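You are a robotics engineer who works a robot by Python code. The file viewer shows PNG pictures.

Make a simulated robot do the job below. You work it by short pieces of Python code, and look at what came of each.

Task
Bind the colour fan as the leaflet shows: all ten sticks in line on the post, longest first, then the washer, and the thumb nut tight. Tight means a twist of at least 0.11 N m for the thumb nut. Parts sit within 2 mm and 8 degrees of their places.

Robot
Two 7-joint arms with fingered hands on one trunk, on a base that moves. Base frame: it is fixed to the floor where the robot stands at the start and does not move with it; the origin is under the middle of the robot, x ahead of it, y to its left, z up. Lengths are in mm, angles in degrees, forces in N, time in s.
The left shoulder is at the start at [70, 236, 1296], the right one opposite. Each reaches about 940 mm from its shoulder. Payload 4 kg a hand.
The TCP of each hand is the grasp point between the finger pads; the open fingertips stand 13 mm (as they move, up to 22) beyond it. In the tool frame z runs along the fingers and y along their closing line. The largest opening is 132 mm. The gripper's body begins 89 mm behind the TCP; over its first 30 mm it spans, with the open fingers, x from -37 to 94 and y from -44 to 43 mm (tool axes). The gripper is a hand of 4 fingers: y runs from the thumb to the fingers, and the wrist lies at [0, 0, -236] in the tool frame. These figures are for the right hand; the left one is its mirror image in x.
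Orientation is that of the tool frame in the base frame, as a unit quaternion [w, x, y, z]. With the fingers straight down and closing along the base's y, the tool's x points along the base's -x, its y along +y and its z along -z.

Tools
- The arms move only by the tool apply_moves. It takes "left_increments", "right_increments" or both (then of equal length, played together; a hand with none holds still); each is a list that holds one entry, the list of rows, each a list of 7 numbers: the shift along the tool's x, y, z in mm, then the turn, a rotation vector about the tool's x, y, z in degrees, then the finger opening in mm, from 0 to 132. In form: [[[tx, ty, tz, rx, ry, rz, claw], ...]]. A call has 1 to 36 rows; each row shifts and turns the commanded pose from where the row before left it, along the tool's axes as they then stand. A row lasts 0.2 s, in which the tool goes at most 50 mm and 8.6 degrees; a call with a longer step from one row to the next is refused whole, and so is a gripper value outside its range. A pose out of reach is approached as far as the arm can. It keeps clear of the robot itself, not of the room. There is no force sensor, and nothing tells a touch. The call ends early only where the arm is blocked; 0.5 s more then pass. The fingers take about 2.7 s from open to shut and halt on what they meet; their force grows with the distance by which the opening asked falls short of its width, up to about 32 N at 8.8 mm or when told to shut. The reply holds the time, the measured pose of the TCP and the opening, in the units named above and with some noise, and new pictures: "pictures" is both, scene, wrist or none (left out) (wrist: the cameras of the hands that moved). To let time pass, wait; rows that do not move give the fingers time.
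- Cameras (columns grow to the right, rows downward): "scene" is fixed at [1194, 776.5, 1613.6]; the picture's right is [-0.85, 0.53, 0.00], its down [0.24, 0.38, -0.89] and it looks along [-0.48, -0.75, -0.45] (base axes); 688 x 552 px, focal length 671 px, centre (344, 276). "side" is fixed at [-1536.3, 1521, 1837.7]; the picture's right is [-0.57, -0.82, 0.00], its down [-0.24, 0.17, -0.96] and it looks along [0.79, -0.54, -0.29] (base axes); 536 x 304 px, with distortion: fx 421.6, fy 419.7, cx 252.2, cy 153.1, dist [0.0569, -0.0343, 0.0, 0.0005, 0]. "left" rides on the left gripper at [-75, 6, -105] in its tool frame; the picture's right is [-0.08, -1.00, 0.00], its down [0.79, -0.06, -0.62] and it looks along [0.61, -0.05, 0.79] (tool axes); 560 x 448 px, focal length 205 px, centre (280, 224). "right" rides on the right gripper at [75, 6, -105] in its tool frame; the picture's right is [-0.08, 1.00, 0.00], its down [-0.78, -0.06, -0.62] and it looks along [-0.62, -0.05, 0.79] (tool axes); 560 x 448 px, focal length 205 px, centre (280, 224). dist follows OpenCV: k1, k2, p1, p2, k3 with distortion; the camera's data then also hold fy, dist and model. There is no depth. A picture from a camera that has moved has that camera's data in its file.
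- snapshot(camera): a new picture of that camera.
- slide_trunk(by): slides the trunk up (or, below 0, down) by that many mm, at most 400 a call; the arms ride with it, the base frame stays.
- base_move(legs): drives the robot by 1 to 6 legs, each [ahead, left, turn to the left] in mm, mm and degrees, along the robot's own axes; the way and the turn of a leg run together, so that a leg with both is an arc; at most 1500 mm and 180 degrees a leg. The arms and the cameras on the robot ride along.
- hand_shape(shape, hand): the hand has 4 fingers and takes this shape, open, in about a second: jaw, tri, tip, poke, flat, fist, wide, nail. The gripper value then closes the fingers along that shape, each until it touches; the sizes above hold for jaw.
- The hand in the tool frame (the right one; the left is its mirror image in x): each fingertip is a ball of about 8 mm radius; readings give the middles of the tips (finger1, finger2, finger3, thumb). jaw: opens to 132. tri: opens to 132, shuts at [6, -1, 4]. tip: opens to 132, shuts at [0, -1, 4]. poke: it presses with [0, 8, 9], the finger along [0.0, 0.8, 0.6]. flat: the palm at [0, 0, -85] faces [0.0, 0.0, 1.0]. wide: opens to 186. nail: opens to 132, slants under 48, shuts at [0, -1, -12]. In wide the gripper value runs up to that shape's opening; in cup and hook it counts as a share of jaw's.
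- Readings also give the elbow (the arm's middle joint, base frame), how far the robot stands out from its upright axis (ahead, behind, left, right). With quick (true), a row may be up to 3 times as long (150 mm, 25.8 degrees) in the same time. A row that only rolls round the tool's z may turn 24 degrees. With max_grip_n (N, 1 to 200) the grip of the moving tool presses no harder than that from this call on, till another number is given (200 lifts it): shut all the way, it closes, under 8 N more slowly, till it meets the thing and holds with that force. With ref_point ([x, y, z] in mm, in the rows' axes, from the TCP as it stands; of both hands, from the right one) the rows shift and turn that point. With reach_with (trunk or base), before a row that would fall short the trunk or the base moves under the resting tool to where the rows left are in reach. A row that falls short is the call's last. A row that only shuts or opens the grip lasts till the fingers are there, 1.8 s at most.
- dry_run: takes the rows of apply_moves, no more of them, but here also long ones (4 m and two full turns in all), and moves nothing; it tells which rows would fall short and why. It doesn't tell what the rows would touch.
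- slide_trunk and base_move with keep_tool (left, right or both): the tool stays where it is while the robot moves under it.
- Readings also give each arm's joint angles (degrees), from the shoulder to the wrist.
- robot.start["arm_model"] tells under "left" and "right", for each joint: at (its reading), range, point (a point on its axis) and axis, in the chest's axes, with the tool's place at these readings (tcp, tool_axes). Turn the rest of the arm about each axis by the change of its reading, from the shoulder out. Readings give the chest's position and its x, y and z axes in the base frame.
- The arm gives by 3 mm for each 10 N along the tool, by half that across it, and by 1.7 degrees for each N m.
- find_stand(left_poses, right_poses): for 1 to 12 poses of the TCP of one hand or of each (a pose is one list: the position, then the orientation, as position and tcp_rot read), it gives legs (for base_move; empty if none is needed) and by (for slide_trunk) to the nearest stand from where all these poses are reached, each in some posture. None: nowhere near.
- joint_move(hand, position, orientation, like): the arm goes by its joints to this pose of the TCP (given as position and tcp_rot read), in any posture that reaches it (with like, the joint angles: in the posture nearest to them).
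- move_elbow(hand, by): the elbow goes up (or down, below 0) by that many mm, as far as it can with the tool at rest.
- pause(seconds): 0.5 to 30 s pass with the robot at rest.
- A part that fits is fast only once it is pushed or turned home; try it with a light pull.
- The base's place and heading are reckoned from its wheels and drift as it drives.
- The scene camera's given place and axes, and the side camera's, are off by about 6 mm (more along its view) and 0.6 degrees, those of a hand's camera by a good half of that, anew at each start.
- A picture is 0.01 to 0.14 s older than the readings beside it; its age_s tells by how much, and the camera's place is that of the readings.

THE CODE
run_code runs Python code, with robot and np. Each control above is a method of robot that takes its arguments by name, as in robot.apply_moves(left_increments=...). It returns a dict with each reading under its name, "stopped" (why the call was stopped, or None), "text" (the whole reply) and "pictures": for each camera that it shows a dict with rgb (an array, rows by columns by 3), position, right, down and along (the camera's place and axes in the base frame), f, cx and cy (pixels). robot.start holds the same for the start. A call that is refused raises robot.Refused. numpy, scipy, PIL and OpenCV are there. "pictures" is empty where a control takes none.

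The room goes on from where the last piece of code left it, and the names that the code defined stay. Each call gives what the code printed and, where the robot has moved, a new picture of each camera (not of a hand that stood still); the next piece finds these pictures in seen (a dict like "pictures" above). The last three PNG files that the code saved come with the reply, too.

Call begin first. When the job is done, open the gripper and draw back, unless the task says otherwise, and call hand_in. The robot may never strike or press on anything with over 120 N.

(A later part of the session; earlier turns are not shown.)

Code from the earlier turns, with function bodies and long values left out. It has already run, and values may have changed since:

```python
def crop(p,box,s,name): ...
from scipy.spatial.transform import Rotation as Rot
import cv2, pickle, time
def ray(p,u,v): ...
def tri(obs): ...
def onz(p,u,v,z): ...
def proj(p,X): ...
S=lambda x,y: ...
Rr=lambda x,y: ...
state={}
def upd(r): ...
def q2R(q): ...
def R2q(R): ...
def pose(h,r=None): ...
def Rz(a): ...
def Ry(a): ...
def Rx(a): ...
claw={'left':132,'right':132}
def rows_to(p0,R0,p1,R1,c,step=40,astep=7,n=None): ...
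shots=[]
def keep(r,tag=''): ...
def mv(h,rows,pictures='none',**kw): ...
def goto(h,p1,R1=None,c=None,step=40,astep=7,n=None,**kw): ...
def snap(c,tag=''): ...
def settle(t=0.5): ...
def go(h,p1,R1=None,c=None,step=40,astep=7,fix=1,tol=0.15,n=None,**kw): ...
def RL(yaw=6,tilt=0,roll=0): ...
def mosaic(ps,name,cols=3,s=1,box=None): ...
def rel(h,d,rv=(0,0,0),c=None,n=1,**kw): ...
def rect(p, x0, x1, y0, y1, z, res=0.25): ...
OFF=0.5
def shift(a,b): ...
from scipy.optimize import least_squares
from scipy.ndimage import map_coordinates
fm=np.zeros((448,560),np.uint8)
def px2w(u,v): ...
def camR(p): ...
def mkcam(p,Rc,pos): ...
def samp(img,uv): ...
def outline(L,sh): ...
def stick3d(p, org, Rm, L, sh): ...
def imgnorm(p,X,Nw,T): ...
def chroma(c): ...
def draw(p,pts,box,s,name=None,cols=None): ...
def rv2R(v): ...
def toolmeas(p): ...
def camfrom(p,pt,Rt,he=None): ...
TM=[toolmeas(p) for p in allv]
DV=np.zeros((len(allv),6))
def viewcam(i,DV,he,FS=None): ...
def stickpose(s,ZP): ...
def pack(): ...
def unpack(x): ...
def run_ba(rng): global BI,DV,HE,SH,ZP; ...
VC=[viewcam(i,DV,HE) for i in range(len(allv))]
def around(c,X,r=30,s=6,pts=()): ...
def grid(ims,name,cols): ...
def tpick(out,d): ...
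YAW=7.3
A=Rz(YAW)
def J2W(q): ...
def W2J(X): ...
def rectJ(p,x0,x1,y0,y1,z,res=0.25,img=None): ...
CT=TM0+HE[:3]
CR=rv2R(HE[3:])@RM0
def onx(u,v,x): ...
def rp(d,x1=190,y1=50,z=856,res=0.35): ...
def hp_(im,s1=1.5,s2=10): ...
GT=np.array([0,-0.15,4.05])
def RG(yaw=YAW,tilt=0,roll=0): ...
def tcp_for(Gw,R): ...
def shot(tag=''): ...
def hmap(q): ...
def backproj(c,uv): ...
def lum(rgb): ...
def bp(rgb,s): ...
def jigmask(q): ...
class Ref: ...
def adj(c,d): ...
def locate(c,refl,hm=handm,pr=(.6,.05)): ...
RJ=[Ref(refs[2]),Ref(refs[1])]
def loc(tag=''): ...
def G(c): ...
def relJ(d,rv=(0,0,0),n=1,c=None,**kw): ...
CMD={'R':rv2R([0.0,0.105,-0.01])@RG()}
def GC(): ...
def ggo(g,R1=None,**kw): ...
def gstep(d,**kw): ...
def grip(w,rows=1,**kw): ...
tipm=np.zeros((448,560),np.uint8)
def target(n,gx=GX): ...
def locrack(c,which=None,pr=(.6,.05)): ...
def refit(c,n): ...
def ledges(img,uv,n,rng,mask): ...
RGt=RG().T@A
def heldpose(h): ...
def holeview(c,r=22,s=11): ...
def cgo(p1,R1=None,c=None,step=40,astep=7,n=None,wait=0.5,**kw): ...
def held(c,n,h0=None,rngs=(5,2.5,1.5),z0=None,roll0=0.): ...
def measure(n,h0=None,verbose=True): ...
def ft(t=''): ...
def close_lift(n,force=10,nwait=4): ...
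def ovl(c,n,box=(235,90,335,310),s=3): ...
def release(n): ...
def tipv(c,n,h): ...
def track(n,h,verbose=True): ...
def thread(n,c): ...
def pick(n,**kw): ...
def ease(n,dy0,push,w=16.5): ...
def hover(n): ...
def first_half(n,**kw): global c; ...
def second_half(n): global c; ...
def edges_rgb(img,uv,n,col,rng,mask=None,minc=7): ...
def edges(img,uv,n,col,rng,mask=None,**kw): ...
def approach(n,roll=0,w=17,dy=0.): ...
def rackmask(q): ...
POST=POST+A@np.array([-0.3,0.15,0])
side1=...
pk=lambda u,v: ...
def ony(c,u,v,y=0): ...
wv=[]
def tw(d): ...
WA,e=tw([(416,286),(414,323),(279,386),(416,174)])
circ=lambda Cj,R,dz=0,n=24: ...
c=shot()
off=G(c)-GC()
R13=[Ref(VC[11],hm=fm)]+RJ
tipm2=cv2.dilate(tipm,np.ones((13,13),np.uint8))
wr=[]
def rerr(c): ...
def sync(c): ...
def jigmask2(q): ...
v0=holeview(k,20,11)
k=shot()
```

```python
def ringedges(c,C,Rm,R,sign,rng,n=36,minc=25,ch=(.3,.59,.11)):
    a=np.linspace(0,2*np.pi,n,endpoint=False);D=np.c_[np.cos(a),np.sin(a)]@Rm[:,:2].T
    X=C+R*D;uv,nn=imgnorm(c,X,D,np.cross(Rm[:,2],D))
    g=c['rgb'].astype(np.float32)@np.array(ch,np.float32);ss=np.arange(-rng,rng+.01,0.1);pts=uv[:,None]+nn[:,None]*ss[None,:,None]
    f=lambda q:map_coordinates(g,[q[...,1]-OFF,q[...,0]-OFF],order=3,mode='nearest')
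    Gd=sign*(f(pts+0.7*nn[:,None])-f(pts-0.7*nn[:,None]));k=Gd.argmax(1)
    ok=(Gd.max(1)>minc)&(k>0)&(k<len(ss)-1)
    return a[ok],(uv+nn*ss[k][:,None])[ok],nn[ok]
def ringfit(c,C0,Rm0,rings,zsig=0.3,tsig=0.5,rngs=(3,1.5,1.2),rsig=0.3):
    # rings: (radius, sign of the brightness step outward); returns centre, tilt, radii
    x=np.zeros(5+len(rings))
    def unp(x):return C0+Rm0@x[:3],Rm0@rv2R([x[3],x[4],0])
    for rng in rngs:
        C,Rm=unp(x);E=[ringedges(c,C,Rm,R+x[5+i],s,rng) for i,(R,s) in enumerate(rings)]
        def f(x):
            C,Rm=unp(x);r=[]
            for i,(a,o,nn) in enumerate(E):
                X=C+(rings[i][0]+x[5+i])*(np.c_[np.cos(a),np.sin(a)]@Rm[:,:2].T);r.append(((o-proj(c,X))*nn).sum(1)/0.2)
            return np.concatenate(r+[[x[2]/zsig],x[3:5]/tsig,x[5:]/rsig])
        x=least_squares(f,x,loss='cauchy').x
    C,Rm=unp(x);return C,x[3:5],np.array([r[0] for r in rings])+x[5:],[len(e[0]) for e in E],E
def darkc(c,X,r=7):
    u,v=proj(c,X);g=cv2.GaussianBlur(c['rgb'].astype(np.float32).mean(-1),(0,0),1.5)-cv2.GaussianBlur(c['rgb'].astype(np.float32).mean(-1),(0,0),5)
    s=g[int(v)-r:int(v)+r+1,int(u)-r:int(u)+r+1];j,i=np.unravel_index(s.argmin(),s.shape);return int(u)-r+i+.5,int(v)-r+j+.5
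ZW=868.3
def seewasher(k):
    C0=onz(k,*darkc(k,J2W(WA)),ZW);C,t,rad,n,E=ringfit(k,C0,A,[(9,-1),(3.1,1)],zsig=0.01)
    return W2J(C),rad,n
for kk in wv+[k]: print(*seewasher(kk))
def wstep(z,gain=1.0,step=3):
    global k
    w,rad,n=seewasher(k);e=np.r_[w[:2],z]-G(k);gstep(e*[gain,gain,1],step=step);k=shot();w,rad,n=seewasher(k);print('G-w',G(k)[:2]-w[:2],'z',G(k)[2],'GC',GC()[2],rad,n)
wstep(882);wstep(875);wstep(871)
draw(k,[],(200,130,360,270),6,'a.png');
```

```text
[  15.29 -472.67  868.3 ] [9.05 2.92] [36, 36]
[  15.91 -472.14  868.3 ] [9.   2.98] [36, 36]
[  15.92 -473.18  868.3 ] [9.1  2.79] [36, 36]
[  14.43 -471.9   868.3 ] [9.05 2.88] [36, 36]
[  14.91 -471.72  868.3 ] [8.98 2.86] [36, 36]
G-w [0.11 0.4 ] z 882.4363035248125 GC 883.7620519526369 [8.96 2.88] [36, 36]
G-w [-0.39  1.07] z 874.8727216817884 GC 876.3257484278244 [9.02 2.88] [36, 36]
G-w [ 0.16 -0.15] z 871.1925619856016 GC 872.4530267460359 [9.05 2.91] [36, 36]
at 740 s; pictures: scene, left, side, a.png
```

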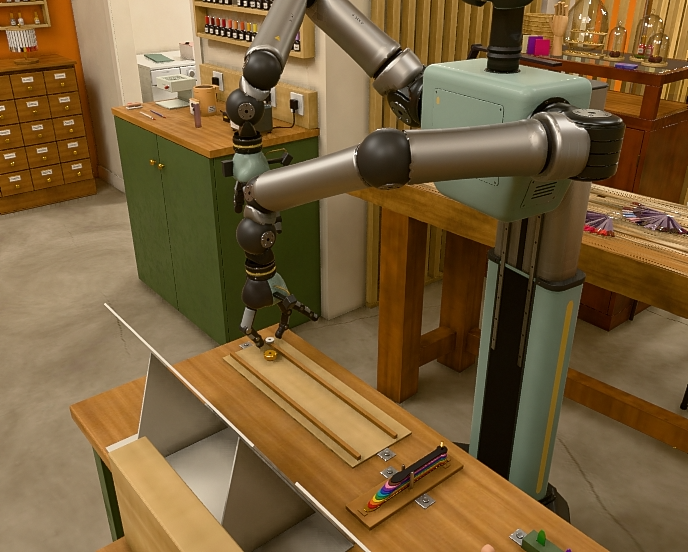

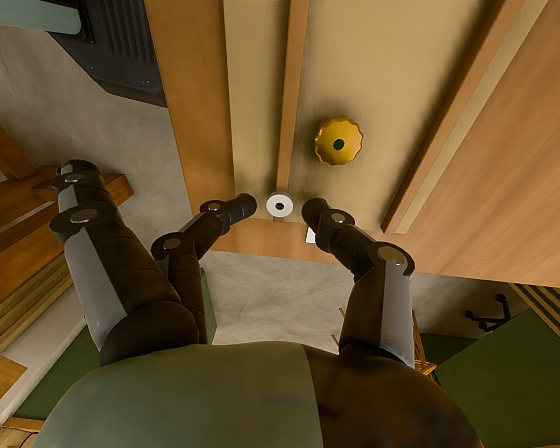

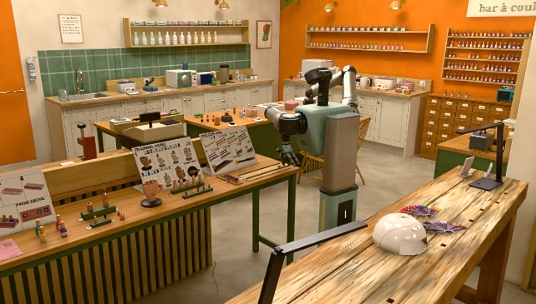

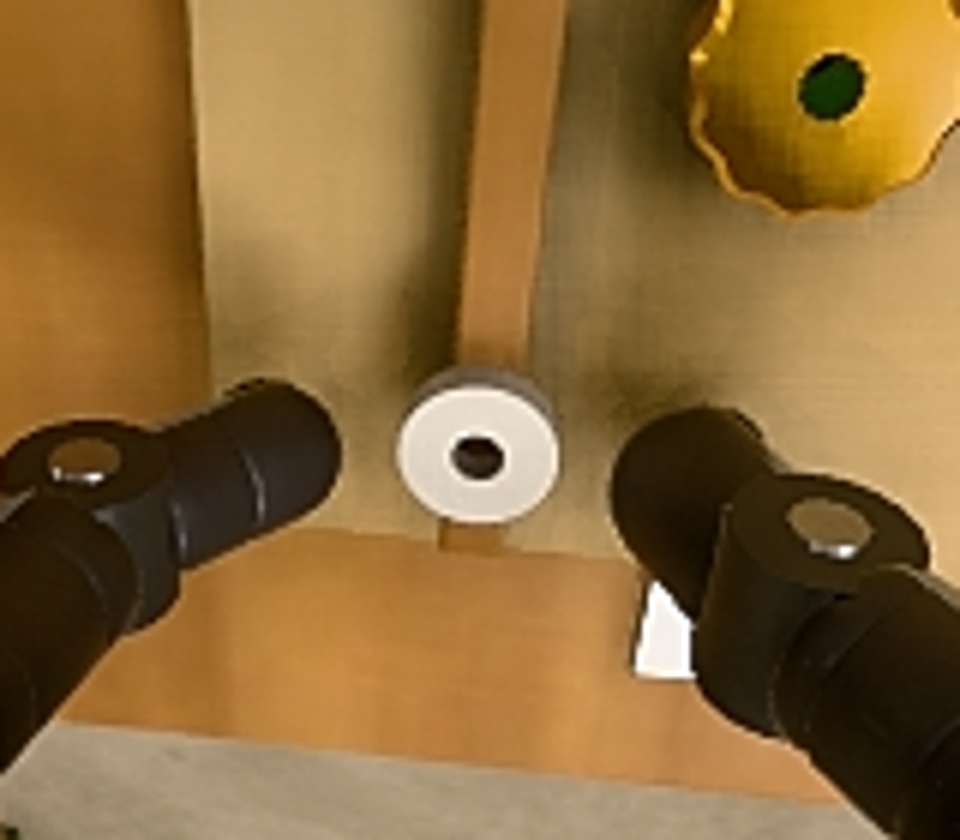

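```python
grip(24,2);k=shot();wstep(868.3,0.8,1.5);wstep(866.4,0.7,1)
for i in range(3):
    w,rad,n=seewasher(k);e=G(k)[:2]-w[:2]
    if abs(e[1])<0.5 and abs(e[0])<1 and G(k)[2]<867.2:break
    wstep(min(866.6,G(k)[2]),0.7,1)
tcam_=lambda k:mkcam(k,CR,CT)
def heldring(k,C0,rings,zsig,**kw):
    C,t,rad,n,E=ringfit(tcam_(k),C0,RGt,rings,zsig=zsig,**kw);return C,t,rad,n,E
kw0=k;Cw=k['Rt'].T@(J2W(seewasher(k)[0])-k['pt']);print('rel G',RGt.T@(Cw-GT))
C,t,rad,n,E=heldring(k,Cw,[(9.03,-1),(2.9,1)],3,rsig=0.01,tsig=3);print('size-based',RGt.T@(C-GT),t,n)
grip(8,3,max_grip_n=8);k1=shot();print(state['left_gripper_width'],state['left_fingertips'])
gstep([0,0,15],step=3);k2=shot()
for kk in (k1,k2):
    C,t,rad,n,E=heldring(kk,Cw,[(9.03,-1),(2.9,1)],3,rsig=0.01,tsig=3);print('size-based',RGt.T@(C-GT),t,n)
grid([draw(kk,[],(240,175,320,245),7) for kk in(kw0,k1,k2)],'a.png',3)
```

```text
G-w [-0.12 -0.2 ] z 867.1024199670198 GC 869.5604647604342 [8.99 2.89] [36, 36]
G-w [0.96 0.34] z 867.2957906605939 GC 868.8580447934144 [9.03 2.88] [36, 36]
G-w [-0.89 -0.08] z 867.3143546975862 GC 868.1622541328205 [9.01 2.89] [36, 36]
G-w [-0.42 -0.2 ] z 867.4038362180062 GC 867.4478994352344 [9.05 2.89] [36, 36]
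G-w [-0.03 -0.21] z 867.1368499364233 GC 866.6440632172282 [9.06 2.91] [36, 36]
rel G [-0.21  0.03  1.16]
size-based [-0.47  0.04  1.53] [-0.55 -0.14] [36, 36]
9.5 [[-23.5, 89.3, -2.0], [0.2, 9.0, 4.4], [23.4, 88.0, -0.6], [0.3, -13.1, 3.3]]
size-based [-0.21  0.03  1.16] [0. 0.] [0, 0]
size-based [-8.52 -0.11 16.04] [-1.33  4.73] [2, 19]
at 750 s; pictures: scene, left, side, a.png
```

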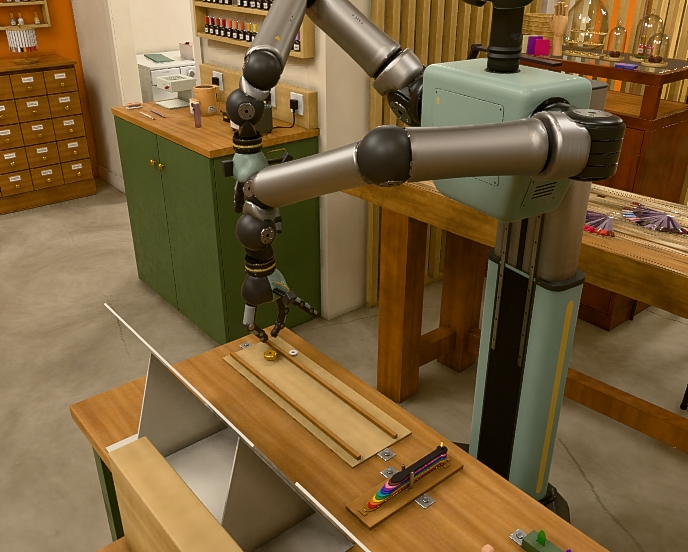

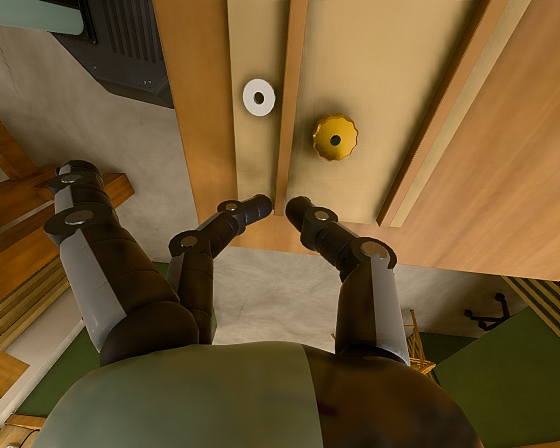

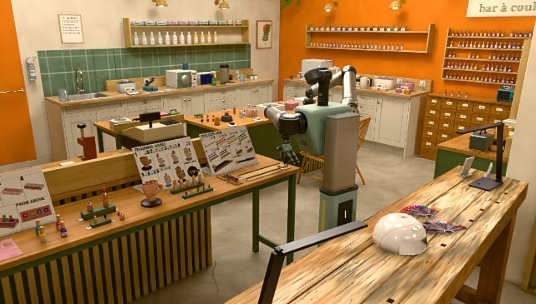

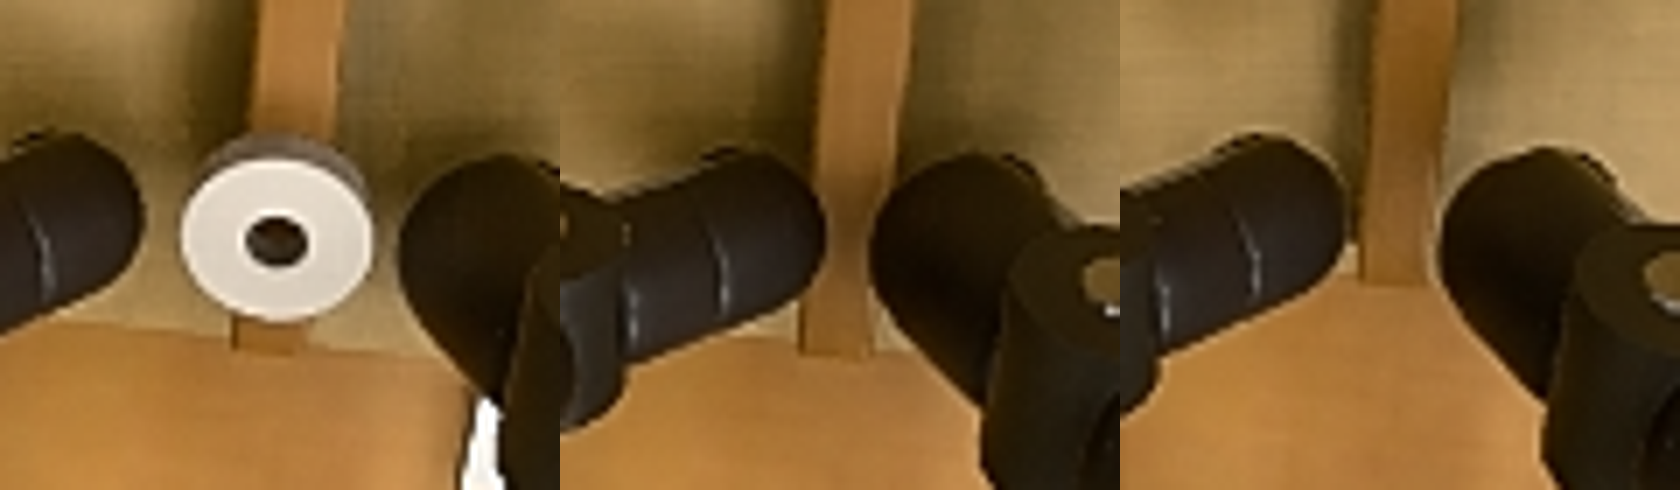

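```python
WA=W2J(onz(k2,259,98,858.3));print('washer',WA)
gstep([0,0,40],step=10);ggo([45,-330,925],RL(YAW),step=20)
r=upd(robot.hand_shape(shape='nail',hand='left'));claw['left']=132
ims=[]
for w in (28,18,0,28):
    grip(w,3,max_grip_n=5);settle(1.5);k=shot('nail');print(w,state['left_gripper_width'],state['left_fingertips'])
    if len(ims)<3:
        tc=tcam_(k);ys=np.arange(45,-45,-0.06);zs=np.arange(-35,8,0.1)
        Z,Y=np.meshgrid(zs,ys[::1],indexing='ij');Z,Y=np.meshgrid(np.arange(-32,8,0.075),np.arange(50,-50,-0.075),indexing='ij')
        uv=proj(tc,np.stack([0*Y,Y,Z],-1)).astype(np.float32);im=cv2.remap(k['rgb'],uv[...,0]-OFF,uv[...,1]-OFF,cv2.INTER_CUBIC)
        im=(255*(im/255.)**0.6).astype(np.uint8)
        for z in(0,-10,-20):cv2.line(im,(0,int((z+32)/0.075)),(2000,int((z+32)/0.075)),(0,255,0),1)
        for y in(-20,-10,0,10,20):cv2.line(im,(int((50-y)/0.075),0),(int((50-y)/0.075),2000),(0,255,0),1)
        ims.append(im)
grid(ims,'a.png',1);print(G(k)-GC(),rerr(k))
```

```text
washer [  -2.96 -412.88  858.3 ]
28 28.3 [[-23.3, 103.2, -13.3], [0.4, 22.1, -10.9], [23.0, 103.4, -12.7], [-0.2, -23.9, -12.1]]
18 17.5 [[-23.3, 103.2, -11.5], [-0.2, 16.6, -11.0], [23.7, 101.0, -10.6], [-0.4, -19.4, -12.6]]
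0 0.0 [[-22.8, 82.4, 0.7], [0.2, 3.7, -10.8], [22.2, 90.5, -3.4], [-0.5, -8.4, -13.0]]
28 27.2 [[-23.3, 101.9, -12.1], [0.9, 21.8, -10.5], [23.2, 101.6, -13.6], [0.0, -24.0, -11.7]]
[ 1.83  0.9  -0.83] [0.25 0.21 0.29]
at 772 s; pictures: scene, left, side, a.png
```

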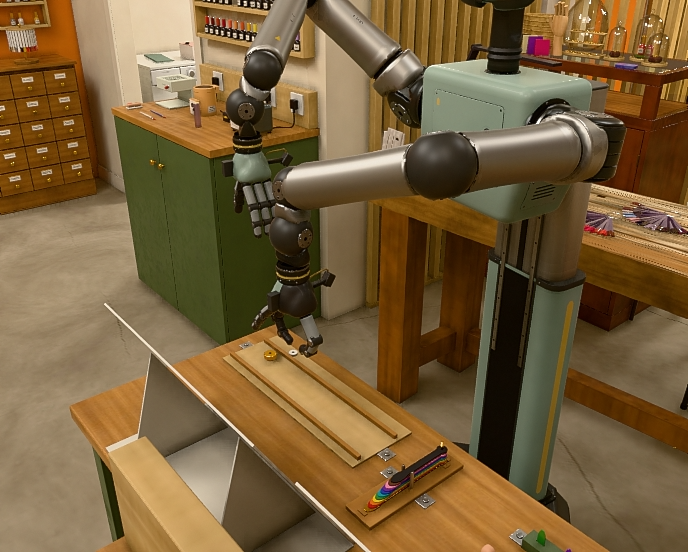

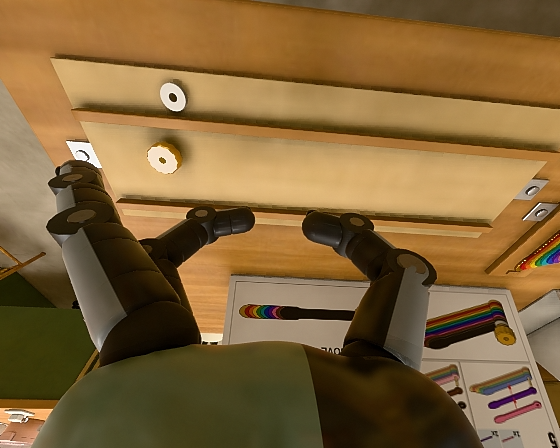

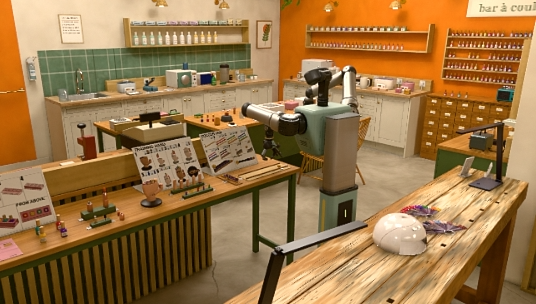

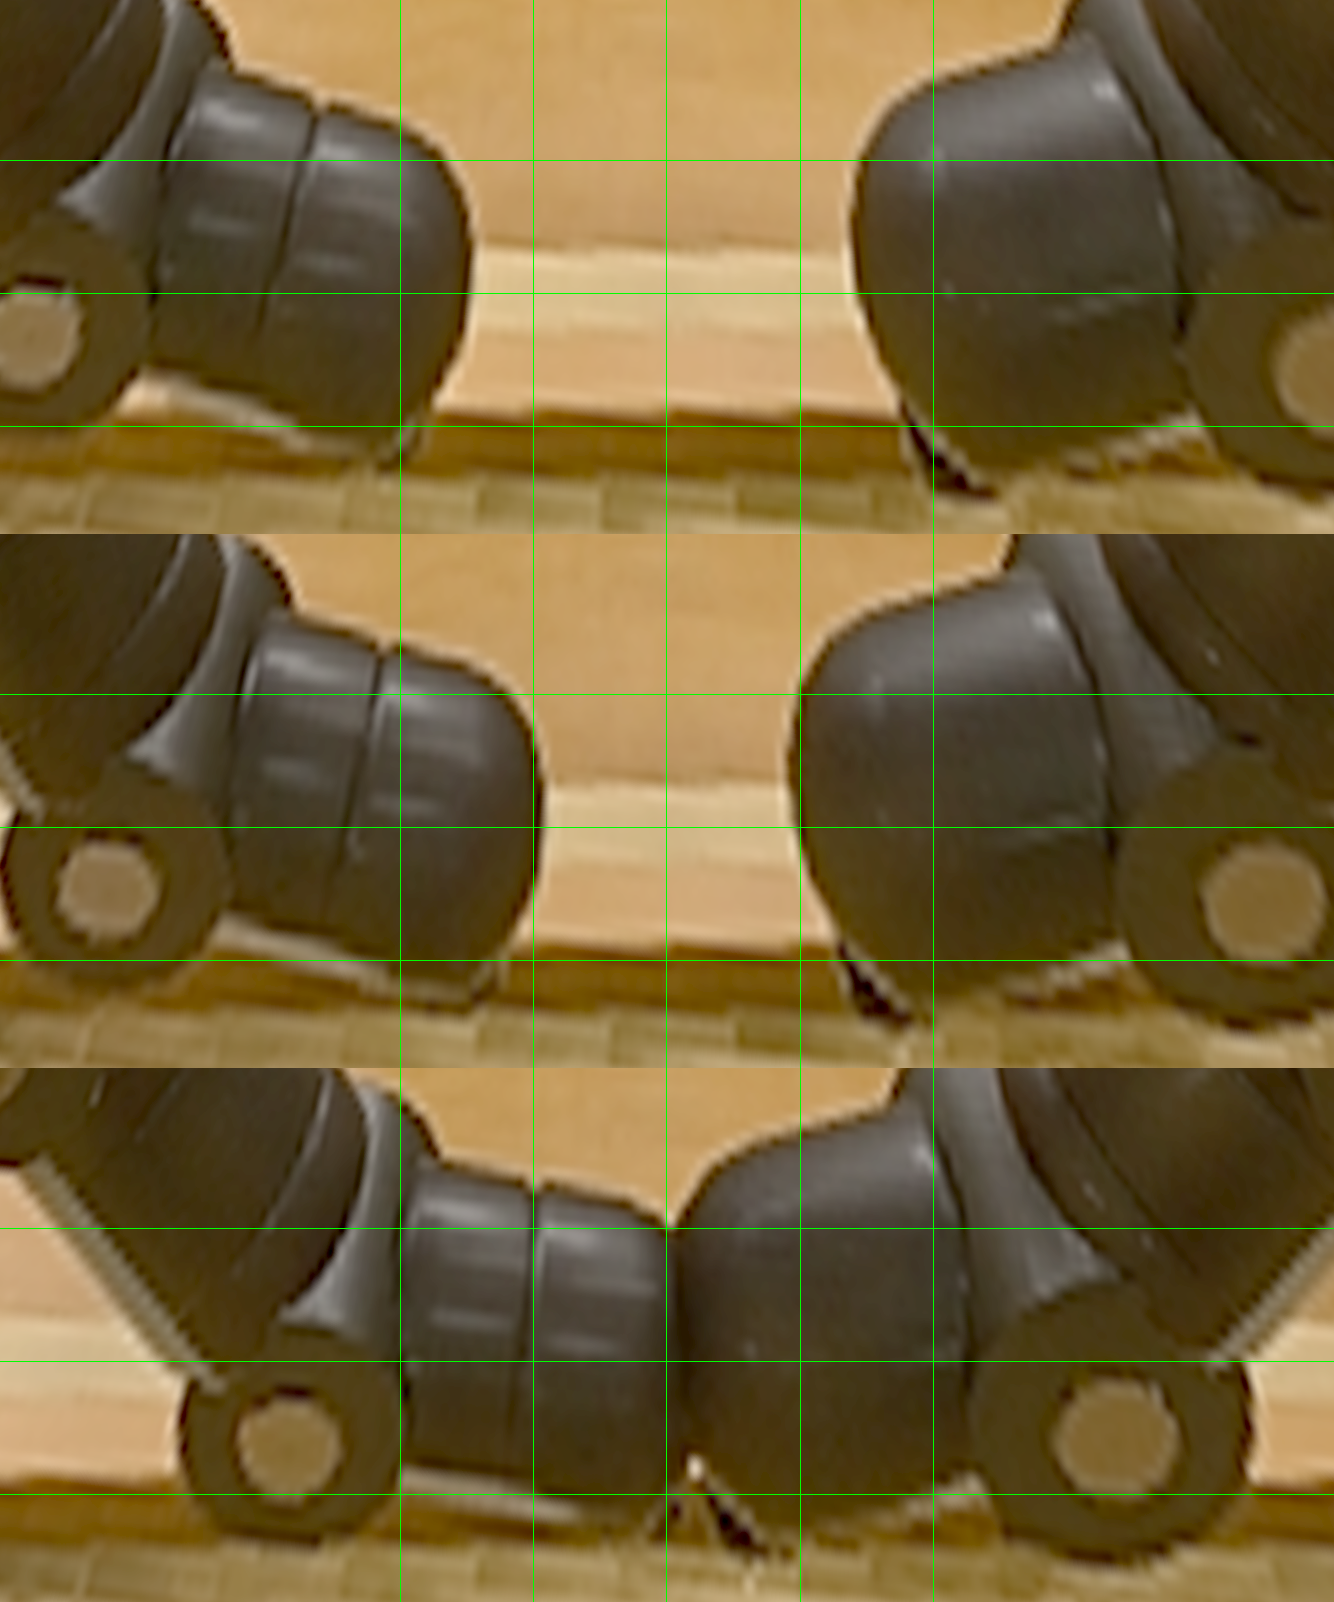

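```python
sync(k);ZW=858.3
ggo([WA[0],WA[1],895],RL(YAW),step=15);k=shot();print(G(k)-GC(),rerr(k));WA=seewasher(k)[0];print(WA)
def wstep(z,gain=1.0,step=3,bias=(-0.7,0)):
    global k
    w,rad,n=seewasher(k);e=np.r_[w[:2]+bias,z]-G(k);gstep(e*[gain,gain,1],step=step);k=shot();w,rad,n=seewasher(k);print('G-w',G(k)[:2]-w[:2],'z',round(G(k)[2],2),'GC',round(GC()[2],2),rad,n,w)
wstep(875,step=5);wstep(864);wstep(858,0.8)
draw(k,[],(40,120,400,300),4,'a.png');print(state['left_fingertips'])
```

```text
[ 0.81 -0.61  1.02] [ 0.18 -0.1  -0.19]
[  -1.36 -412.39  858.3 ]
G-w [-1.42  0.85] z 874.52 GC 873.98 [9.1  2.92] [36, 36] [  -1.39 -412.27  858.3 ]
G-w [0.58 0.11] z 863.48 GC 863.46 [9.04 2.94] [36, 36] [  -1.45 -413.05  858.3 ]
G-w [-1.45 -0.25] z 857.12 GC 857.98 [9.06 2.92] [36, 36] [  -1.41 -412.72  858.3 ]
[[-23.3, 101.9, -12.1], [0.9, 21.8, -10.5], [23.2, 101.6, -13.6], [0.0, -24.0, -11.7]]
at 779 s; pictures: scene, left, side, a.png
```

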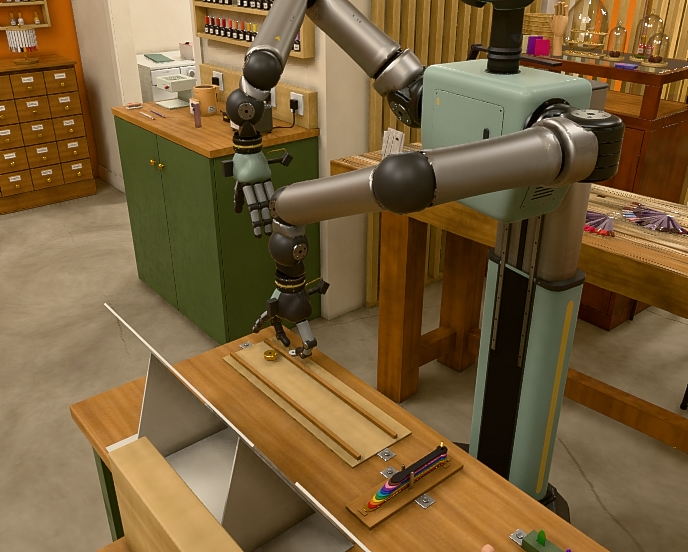

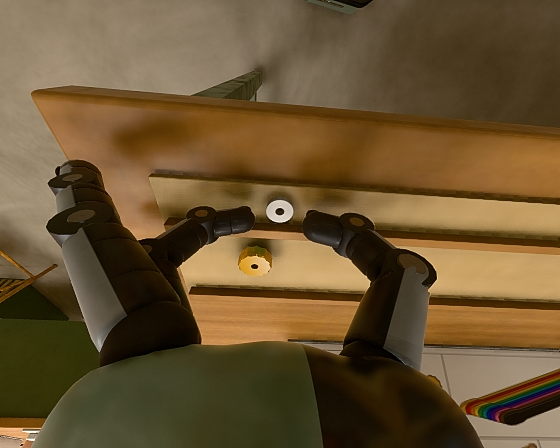

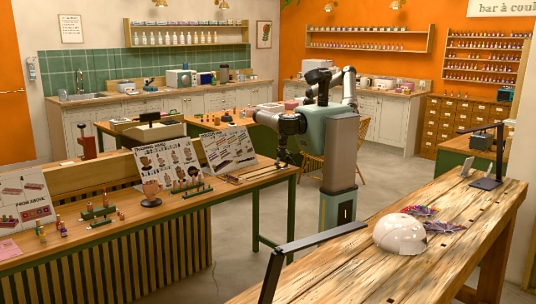

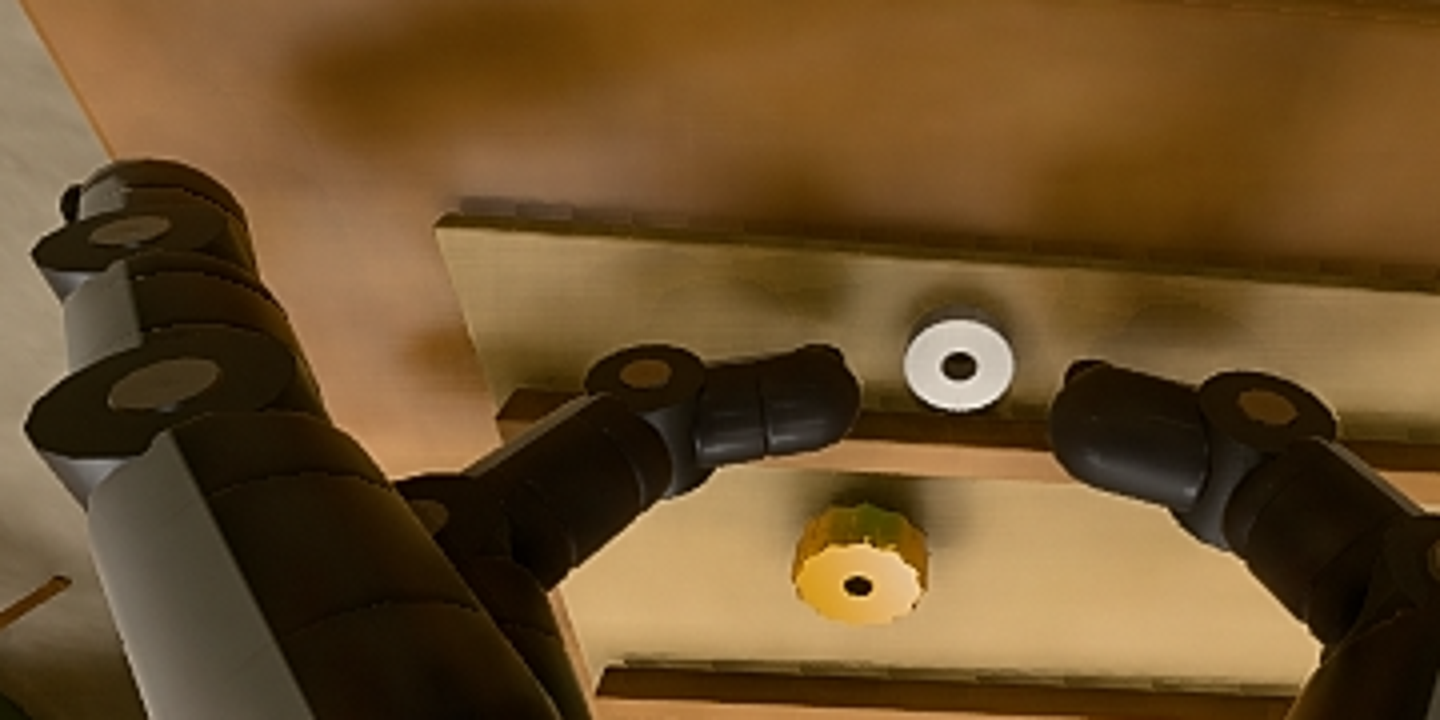

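```python
obs=[]
for p in shots[-12:]:
    pt,Rt=toolmeas(p);kk=camfrom(p,pt,Rt)
    try:
        C0=onz(kk,*darkc(kk,J2W(WA)),ZW);C,t,rad,n,E=ringfit(kk,C0,A,[(9,-1),(2.9,1)],zsig=0.01)
    except Exception as ex: continue
    print(p['tag'],W2J(C),rad,n,W2J(kk['position']))
    if min(n)>28:obs.append((kk,*proj(kk,C)))
X,e=tri(obs);print(W2J(X),e)
```

```text
[  -4.91 -413.42  858.3 ] [9.  2.9] [0, 0] [  15.8  -396.58  980.72]
 [  -4.41 -409.88  858.3 ] [9.  2.9] [0, 0] [  16.16 -396.39  980.28]
 [  -1.72 -413.25  858.3 ] [9.04 2.96] [36, 36] [  16.84 -396.59  978.53]
 [  -3.05 -413.07  858.3 ] [9.07 2.96] [36, 36] [  16.88 -395.83  992.58]
nail [  -1.86 -413.4   858.3 ] [9.11 2.91] [36, 36] [ -29.54 -335.24 1037.34]
nail [  -1.87 -413.38  858.3 ] [9.11 2.9 ] [36, 36] [ -29.54 -335.24 1037.34]
nail [  -1.87 -413.4   858.3 ] [9.11 2.92] [36, 36] [ -29.54 -335.24 1037.34]
nail [  -1.86 -413.39  858.3 ] [9.12 2.9 ] [36, 36] [ -29.54 -335.24 1037.34]
 [  -1.36 -412.4   858.3 ] [9.1  2.89] [36, 36] [ -79.2  -418.85 1008.77]
 [  -1.39 -412.27  858.3 ] [9.11 2.92] [36, 36] [ -79.84 -416.83  987.28]
 [  -1.46 -413.05  858.3 ] [9.04 2.94] [36, 36] [ -77.93 -418.42  976.22]
 [  -1.41 -412.72  858.3 ] [9.06 2.93] [36, 36] [ -79.88 -418.39  969.88]
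[  -2.15 -412.78  859.62] [0.7, 0.7, 0.1, 0.1, 0.1, 0.1, 0.3, 0.5, 0.4, 0.2]
at 779 s; pictures: none, as the robot has not moved
```

```python
ZW=859.2;B=(-0.5,0)
def wdown(dz,gain=0.6):
    global k
    w,rad,n=seewasher(k);e=w[:2]+B-G(k)[:2];gstep([e[0]*gain,e[1]*gain,-dz],step=1.2);k=shot();w,rad,n=seewasher(k)
    C,t,rad2,n,E=heldring(k,k['Rt'].T@(J2W(w)-k['pt']),[(9.05,-1),(2.92,1)],3,rsig=0.01,tsig=3)
    print('G-w',G(k)[:2]-w[:2],'z',round(G(k)[2],2),'GC',round(GC()[2],2),'tool',C,'uv',proj(tcam_(k),C),state['left_fingertips'][1::2])
RGt_save=RGt.copy();RGt=RL(YAW).T@A
for dz in (3,2.5,1.5,1.2):wdown(dz)
draw(k,[],(180,170,380,270),7,'a.png');
```

```text
G-w [-0.73 -0.42] z 854.99 GC 854.98 tool [ 0.68 -0.59 -0.24] uv [280.15 213.59] [[0.9, 21.8, -10.5], [0.0, -24.0, -11.7]]
G-w [-1.26 -0.6 ] z 852.78 GC 852.48 tool [ 1.48 -0.79 -2.07] uv [280.35 216.26] [[0.9, 21.8, -10.5], [0.0, -24.0, -11.7]]
G-w [-0.3  -0.19] z 852.08 GC 850.98 tool [ 0.16 -0.36 -3.28] uv [279.84 215.68] [[0.9, 21.8, -10.5], [0.0, -24.0, -11.7]]
G-w [0.57 0.83] z 851.53 GC 849.78 tool [-0.14  0.63 -3.07] uv [278.32 214.99] [[0.9, 21.8, -10.5], [0.0, -24.0, -11.7]]
at 785 s; pictures: scene, left, side, a.png
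```

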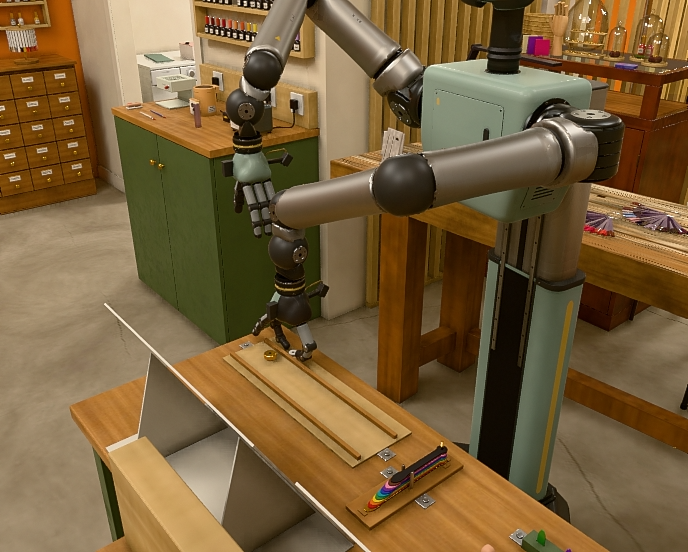

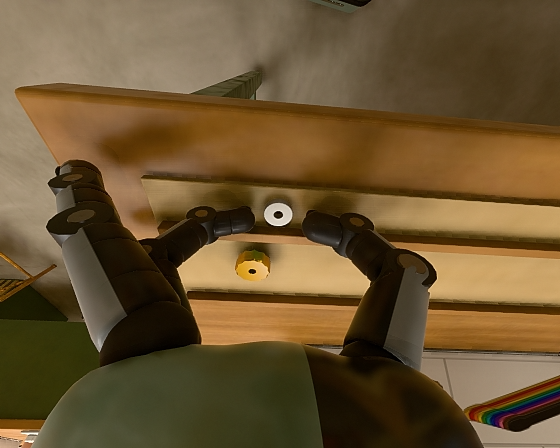

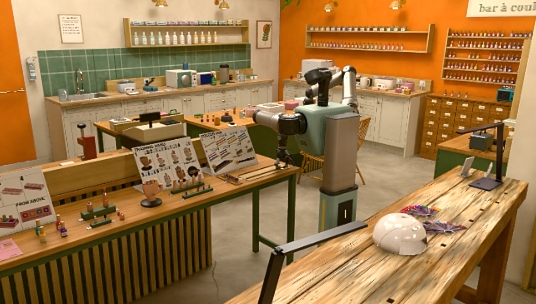

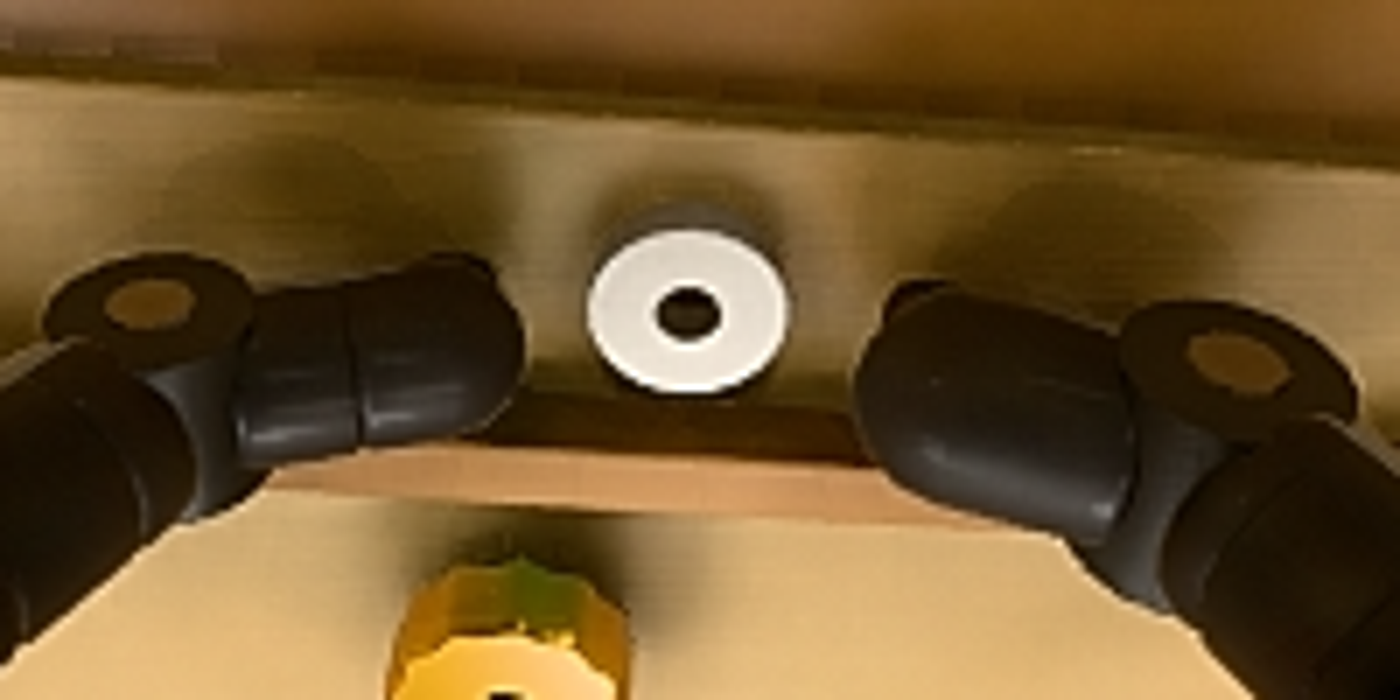

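```python
def wsee():
    global k,Cw
    k=shot();w,rad,n=seewasher(k)
    Cw,t,rad2,n,E=heldring(k,k['Rt'].T@(J2W(w)-k['pt']),[(9.05,-1),(2.92,1)],3,rsig=0.01,tsig=3)
    o,d=ray(tcam_(k),*proj(tcam_(k),Cw));Cz=o+d*(-3.2-o[2])/d[2]
    print('z',round(G(k)[2],2),'GC',round(GC()[2],2),'tool',Cw,'at z=-3.2',Cz,'uv',proj(tcam_(k),Cw));return Cz
gstep([-0.9,-0.4,1.5]);wsee();gstep([0,0,-1.5],step=0.8);Cz=wsee();gstep([0,0,-0.6]);Cz=wsee()
```

```text
z 850.99 GC 851.28 tool [ 0.92 -0.04 -3.33] at z=-3.2 [ 1.02 -0.05 -3.2 ] uv [279.25 216.65]
z 849.9 GC 849.78 tool [ 2.17  0.05 -4.44] at z=-3.2 [ 3.11 -0.01 -3.2 ] uv [278.94 219.24]
z 849.64 GC 849.18 tool [ 1.88  1.   -5.71] at z=-3.2 [ 3.79  0.9  -3.2 ] uv [277.45 219.98]
at 788 s; pictures: scene, side
```

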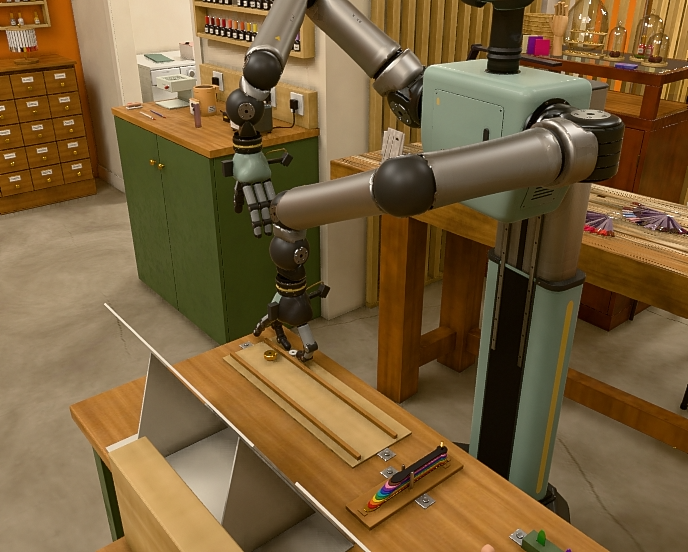

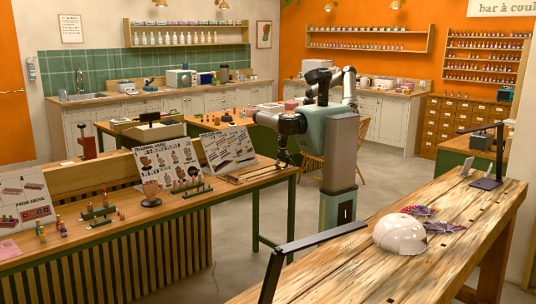

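```python
for i in range(3):
    gstep([0.5*(Cw[0]-0.6),-0.5*(Cw[1]-0.2),-1.0]);wsee()
draw(k,[],(180,170,380,270),7,'a.png');print(state['left_fingertips'])
```

```text
z 847.96 GC 848.18 tool [ 1.74  0.46 -6.45] at z=-3.2 [ 4.23  0.31 -3.2 ] uv [278.32 220.58]
z 847.71 GC 847.18 tool [ 1.17  0.3  -6.76] at z=-3.2 [ 3.89  0.14 -3.2 ] uv [278.62 220.18]
z 847.86 GC 846.18 tool [ 0.93  0.17 -6.83] at z=-3.2 [ 3.7  -0.01 -3.2 ] uv [278.86 219.96]
[[-23.3, 101.9, -12.1], [0.2, 22.8, -10.6], [23.2, 101.6, -13.6], [0.3, -22.7, -13.5]]
at 791 s; pictures: scene, side, a.png
```

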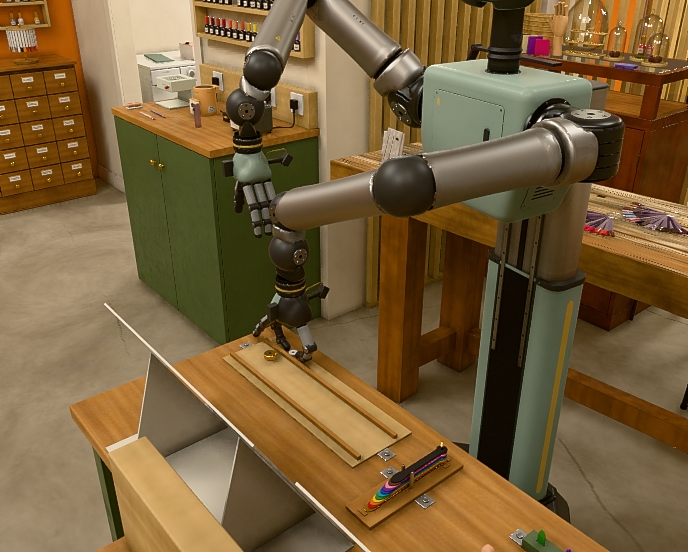

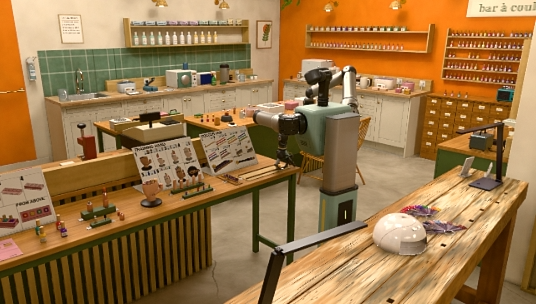

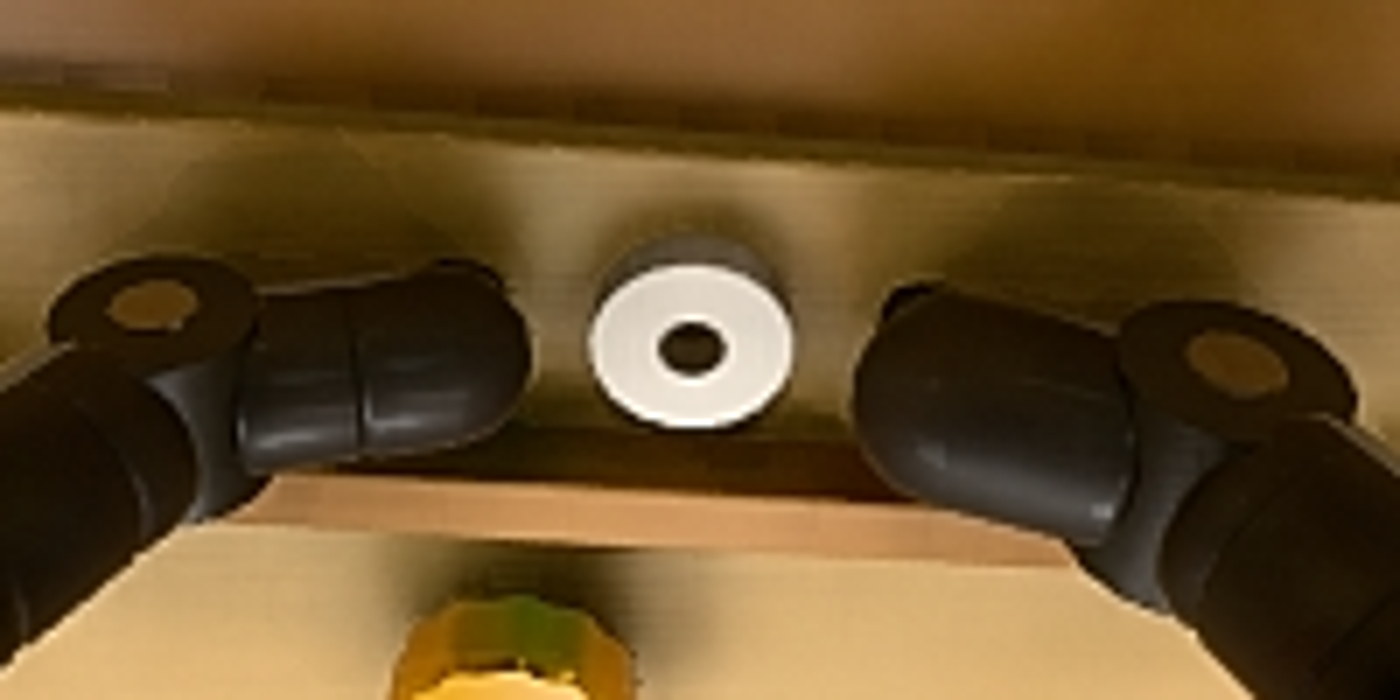

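```python
kb=k
up=[float(x) for x in CMD['R'].T@np.array([0,0,7.])]
mv('left',[[0,0,0,0,0,0,0]]+[up+[0,0,0,0]]*2,max_grip_n=5);CMD['p']=CMD['p']+[0,0,14]
k1=shot();print(state['left_gripper_width'],state['left_fingertips']);settle(2);k2=shot();print(state['left_gripper_width'],state['left_fingertips'])
grid([draw(kk,[],(235,185,325,255),6) for kk in(kb,k1,k2)],'a.png',3)
```

```text
9.9 [[-22.5, 103.3, -11.7], [-0.6, 12.3, -9.5], [23.2, 101.6, -13.6], [0.0, -14.9, -12.7]]
0.0 [[-22.9, 82.9, 0.5], [0.3, 3.4, -11.2], [22.7, 84.1, 1.0], [0.3, -8.8, -12.5]]
at 794 s; pictures: scene, left, side, a.png
```

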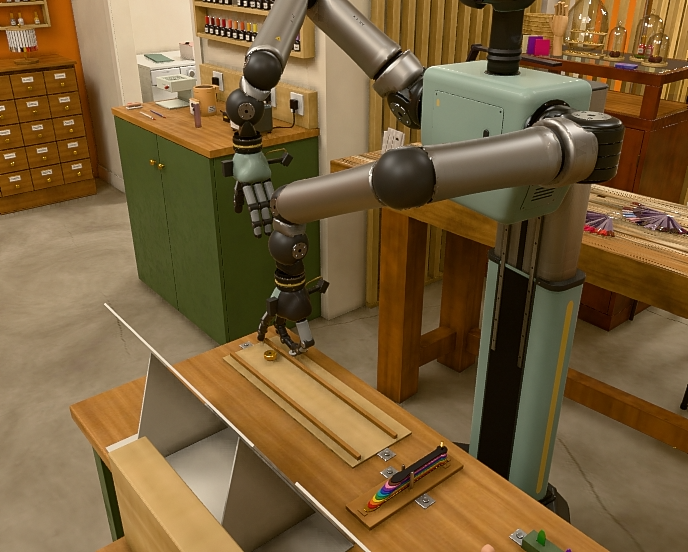

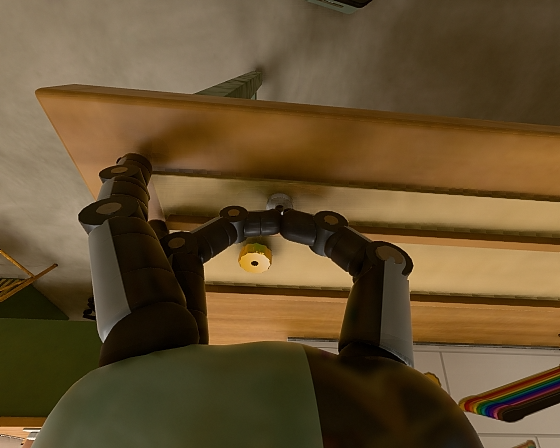

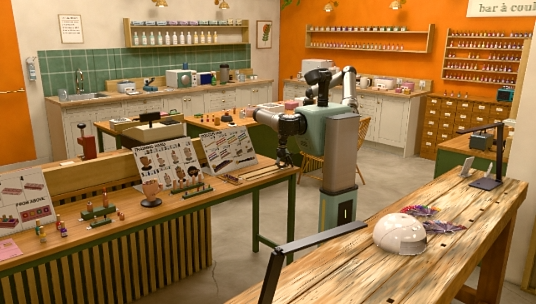

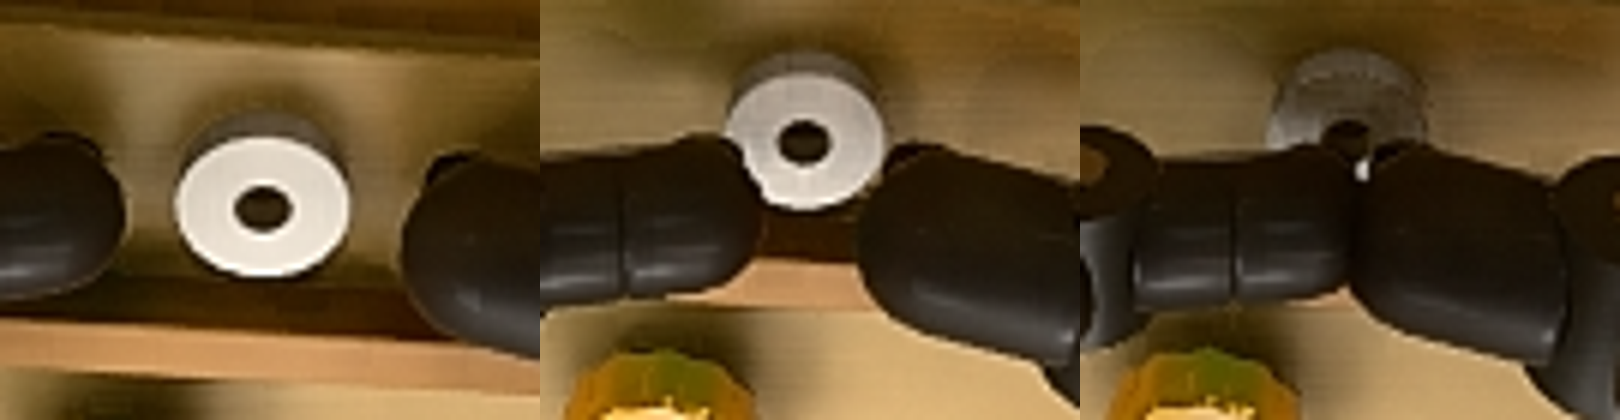

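```python
grip(25,3);settle(1.5);print(state['left_gripper_width'],state['left_fingertips'])
wsee();gstep([Cw[0]-0.6,-(Cw[1]-0.2),-6],step=2);wsee()
for i in range(7):
    z0=Cw[2];dz=min(3,max(1.0,(Cw[2]+6.8)*0.7))
    gstep([0.6*(Cw[0]-0.6),-0.6*(Cw[1]-0.2),-dz],step=1);wsee()
    if Cw[2]<-6.3 and abs(Cw[2]-z0)<0.4:break
kb=k;draw(k,[],(180,170,380,270),7,'a.png');print(state['left_fingertips'])
```

```text
22.5 [[-22.6, 103.3, -12.5], [0.1, 20.0, -9.5], [23.1, 103.1, -12.8], [-0.2, -22.2, -12.5]]
z 859.96 GC 860.18 tool [ 1.06 -0.02  5.68] at z=-3.2 [-4.98  0.38 -3.2 ] uv [279.31 208.86]
z 853.87 GC 854.18 tool [ 0.35 -0.75 -0.83] at z=-3.2 [-1.34 -0.62 -3.2 ] uv [280.44 213.72]
z 850.81 GC 851.18 tool [ 0.08 -0.24 -3.46] at z=-3.2 [ 0.27 -0.25 -3.2 ] uv [279.65 215.73]
z 847.94 GC 848.84 tool [ 1.03  0.86 -6.91] at z=-3.2 [ 3.86  0.71 -3.2 ] uv [277.75 220.09]
z 847.84 GC 847.84 tool [ 1.    0.49 -7.09] at z=-3.2 [ 3.97  0.31 -3.2 ] uv [278.34 220.27]
[[-22.6, 103.3, -12.5], [0.3, 20.1, -11.1], [23.1, 103.1, -12.8], [0.7, -21.6, -12.6]]
at 803 s; pictures: scene, left, side, a.png
```

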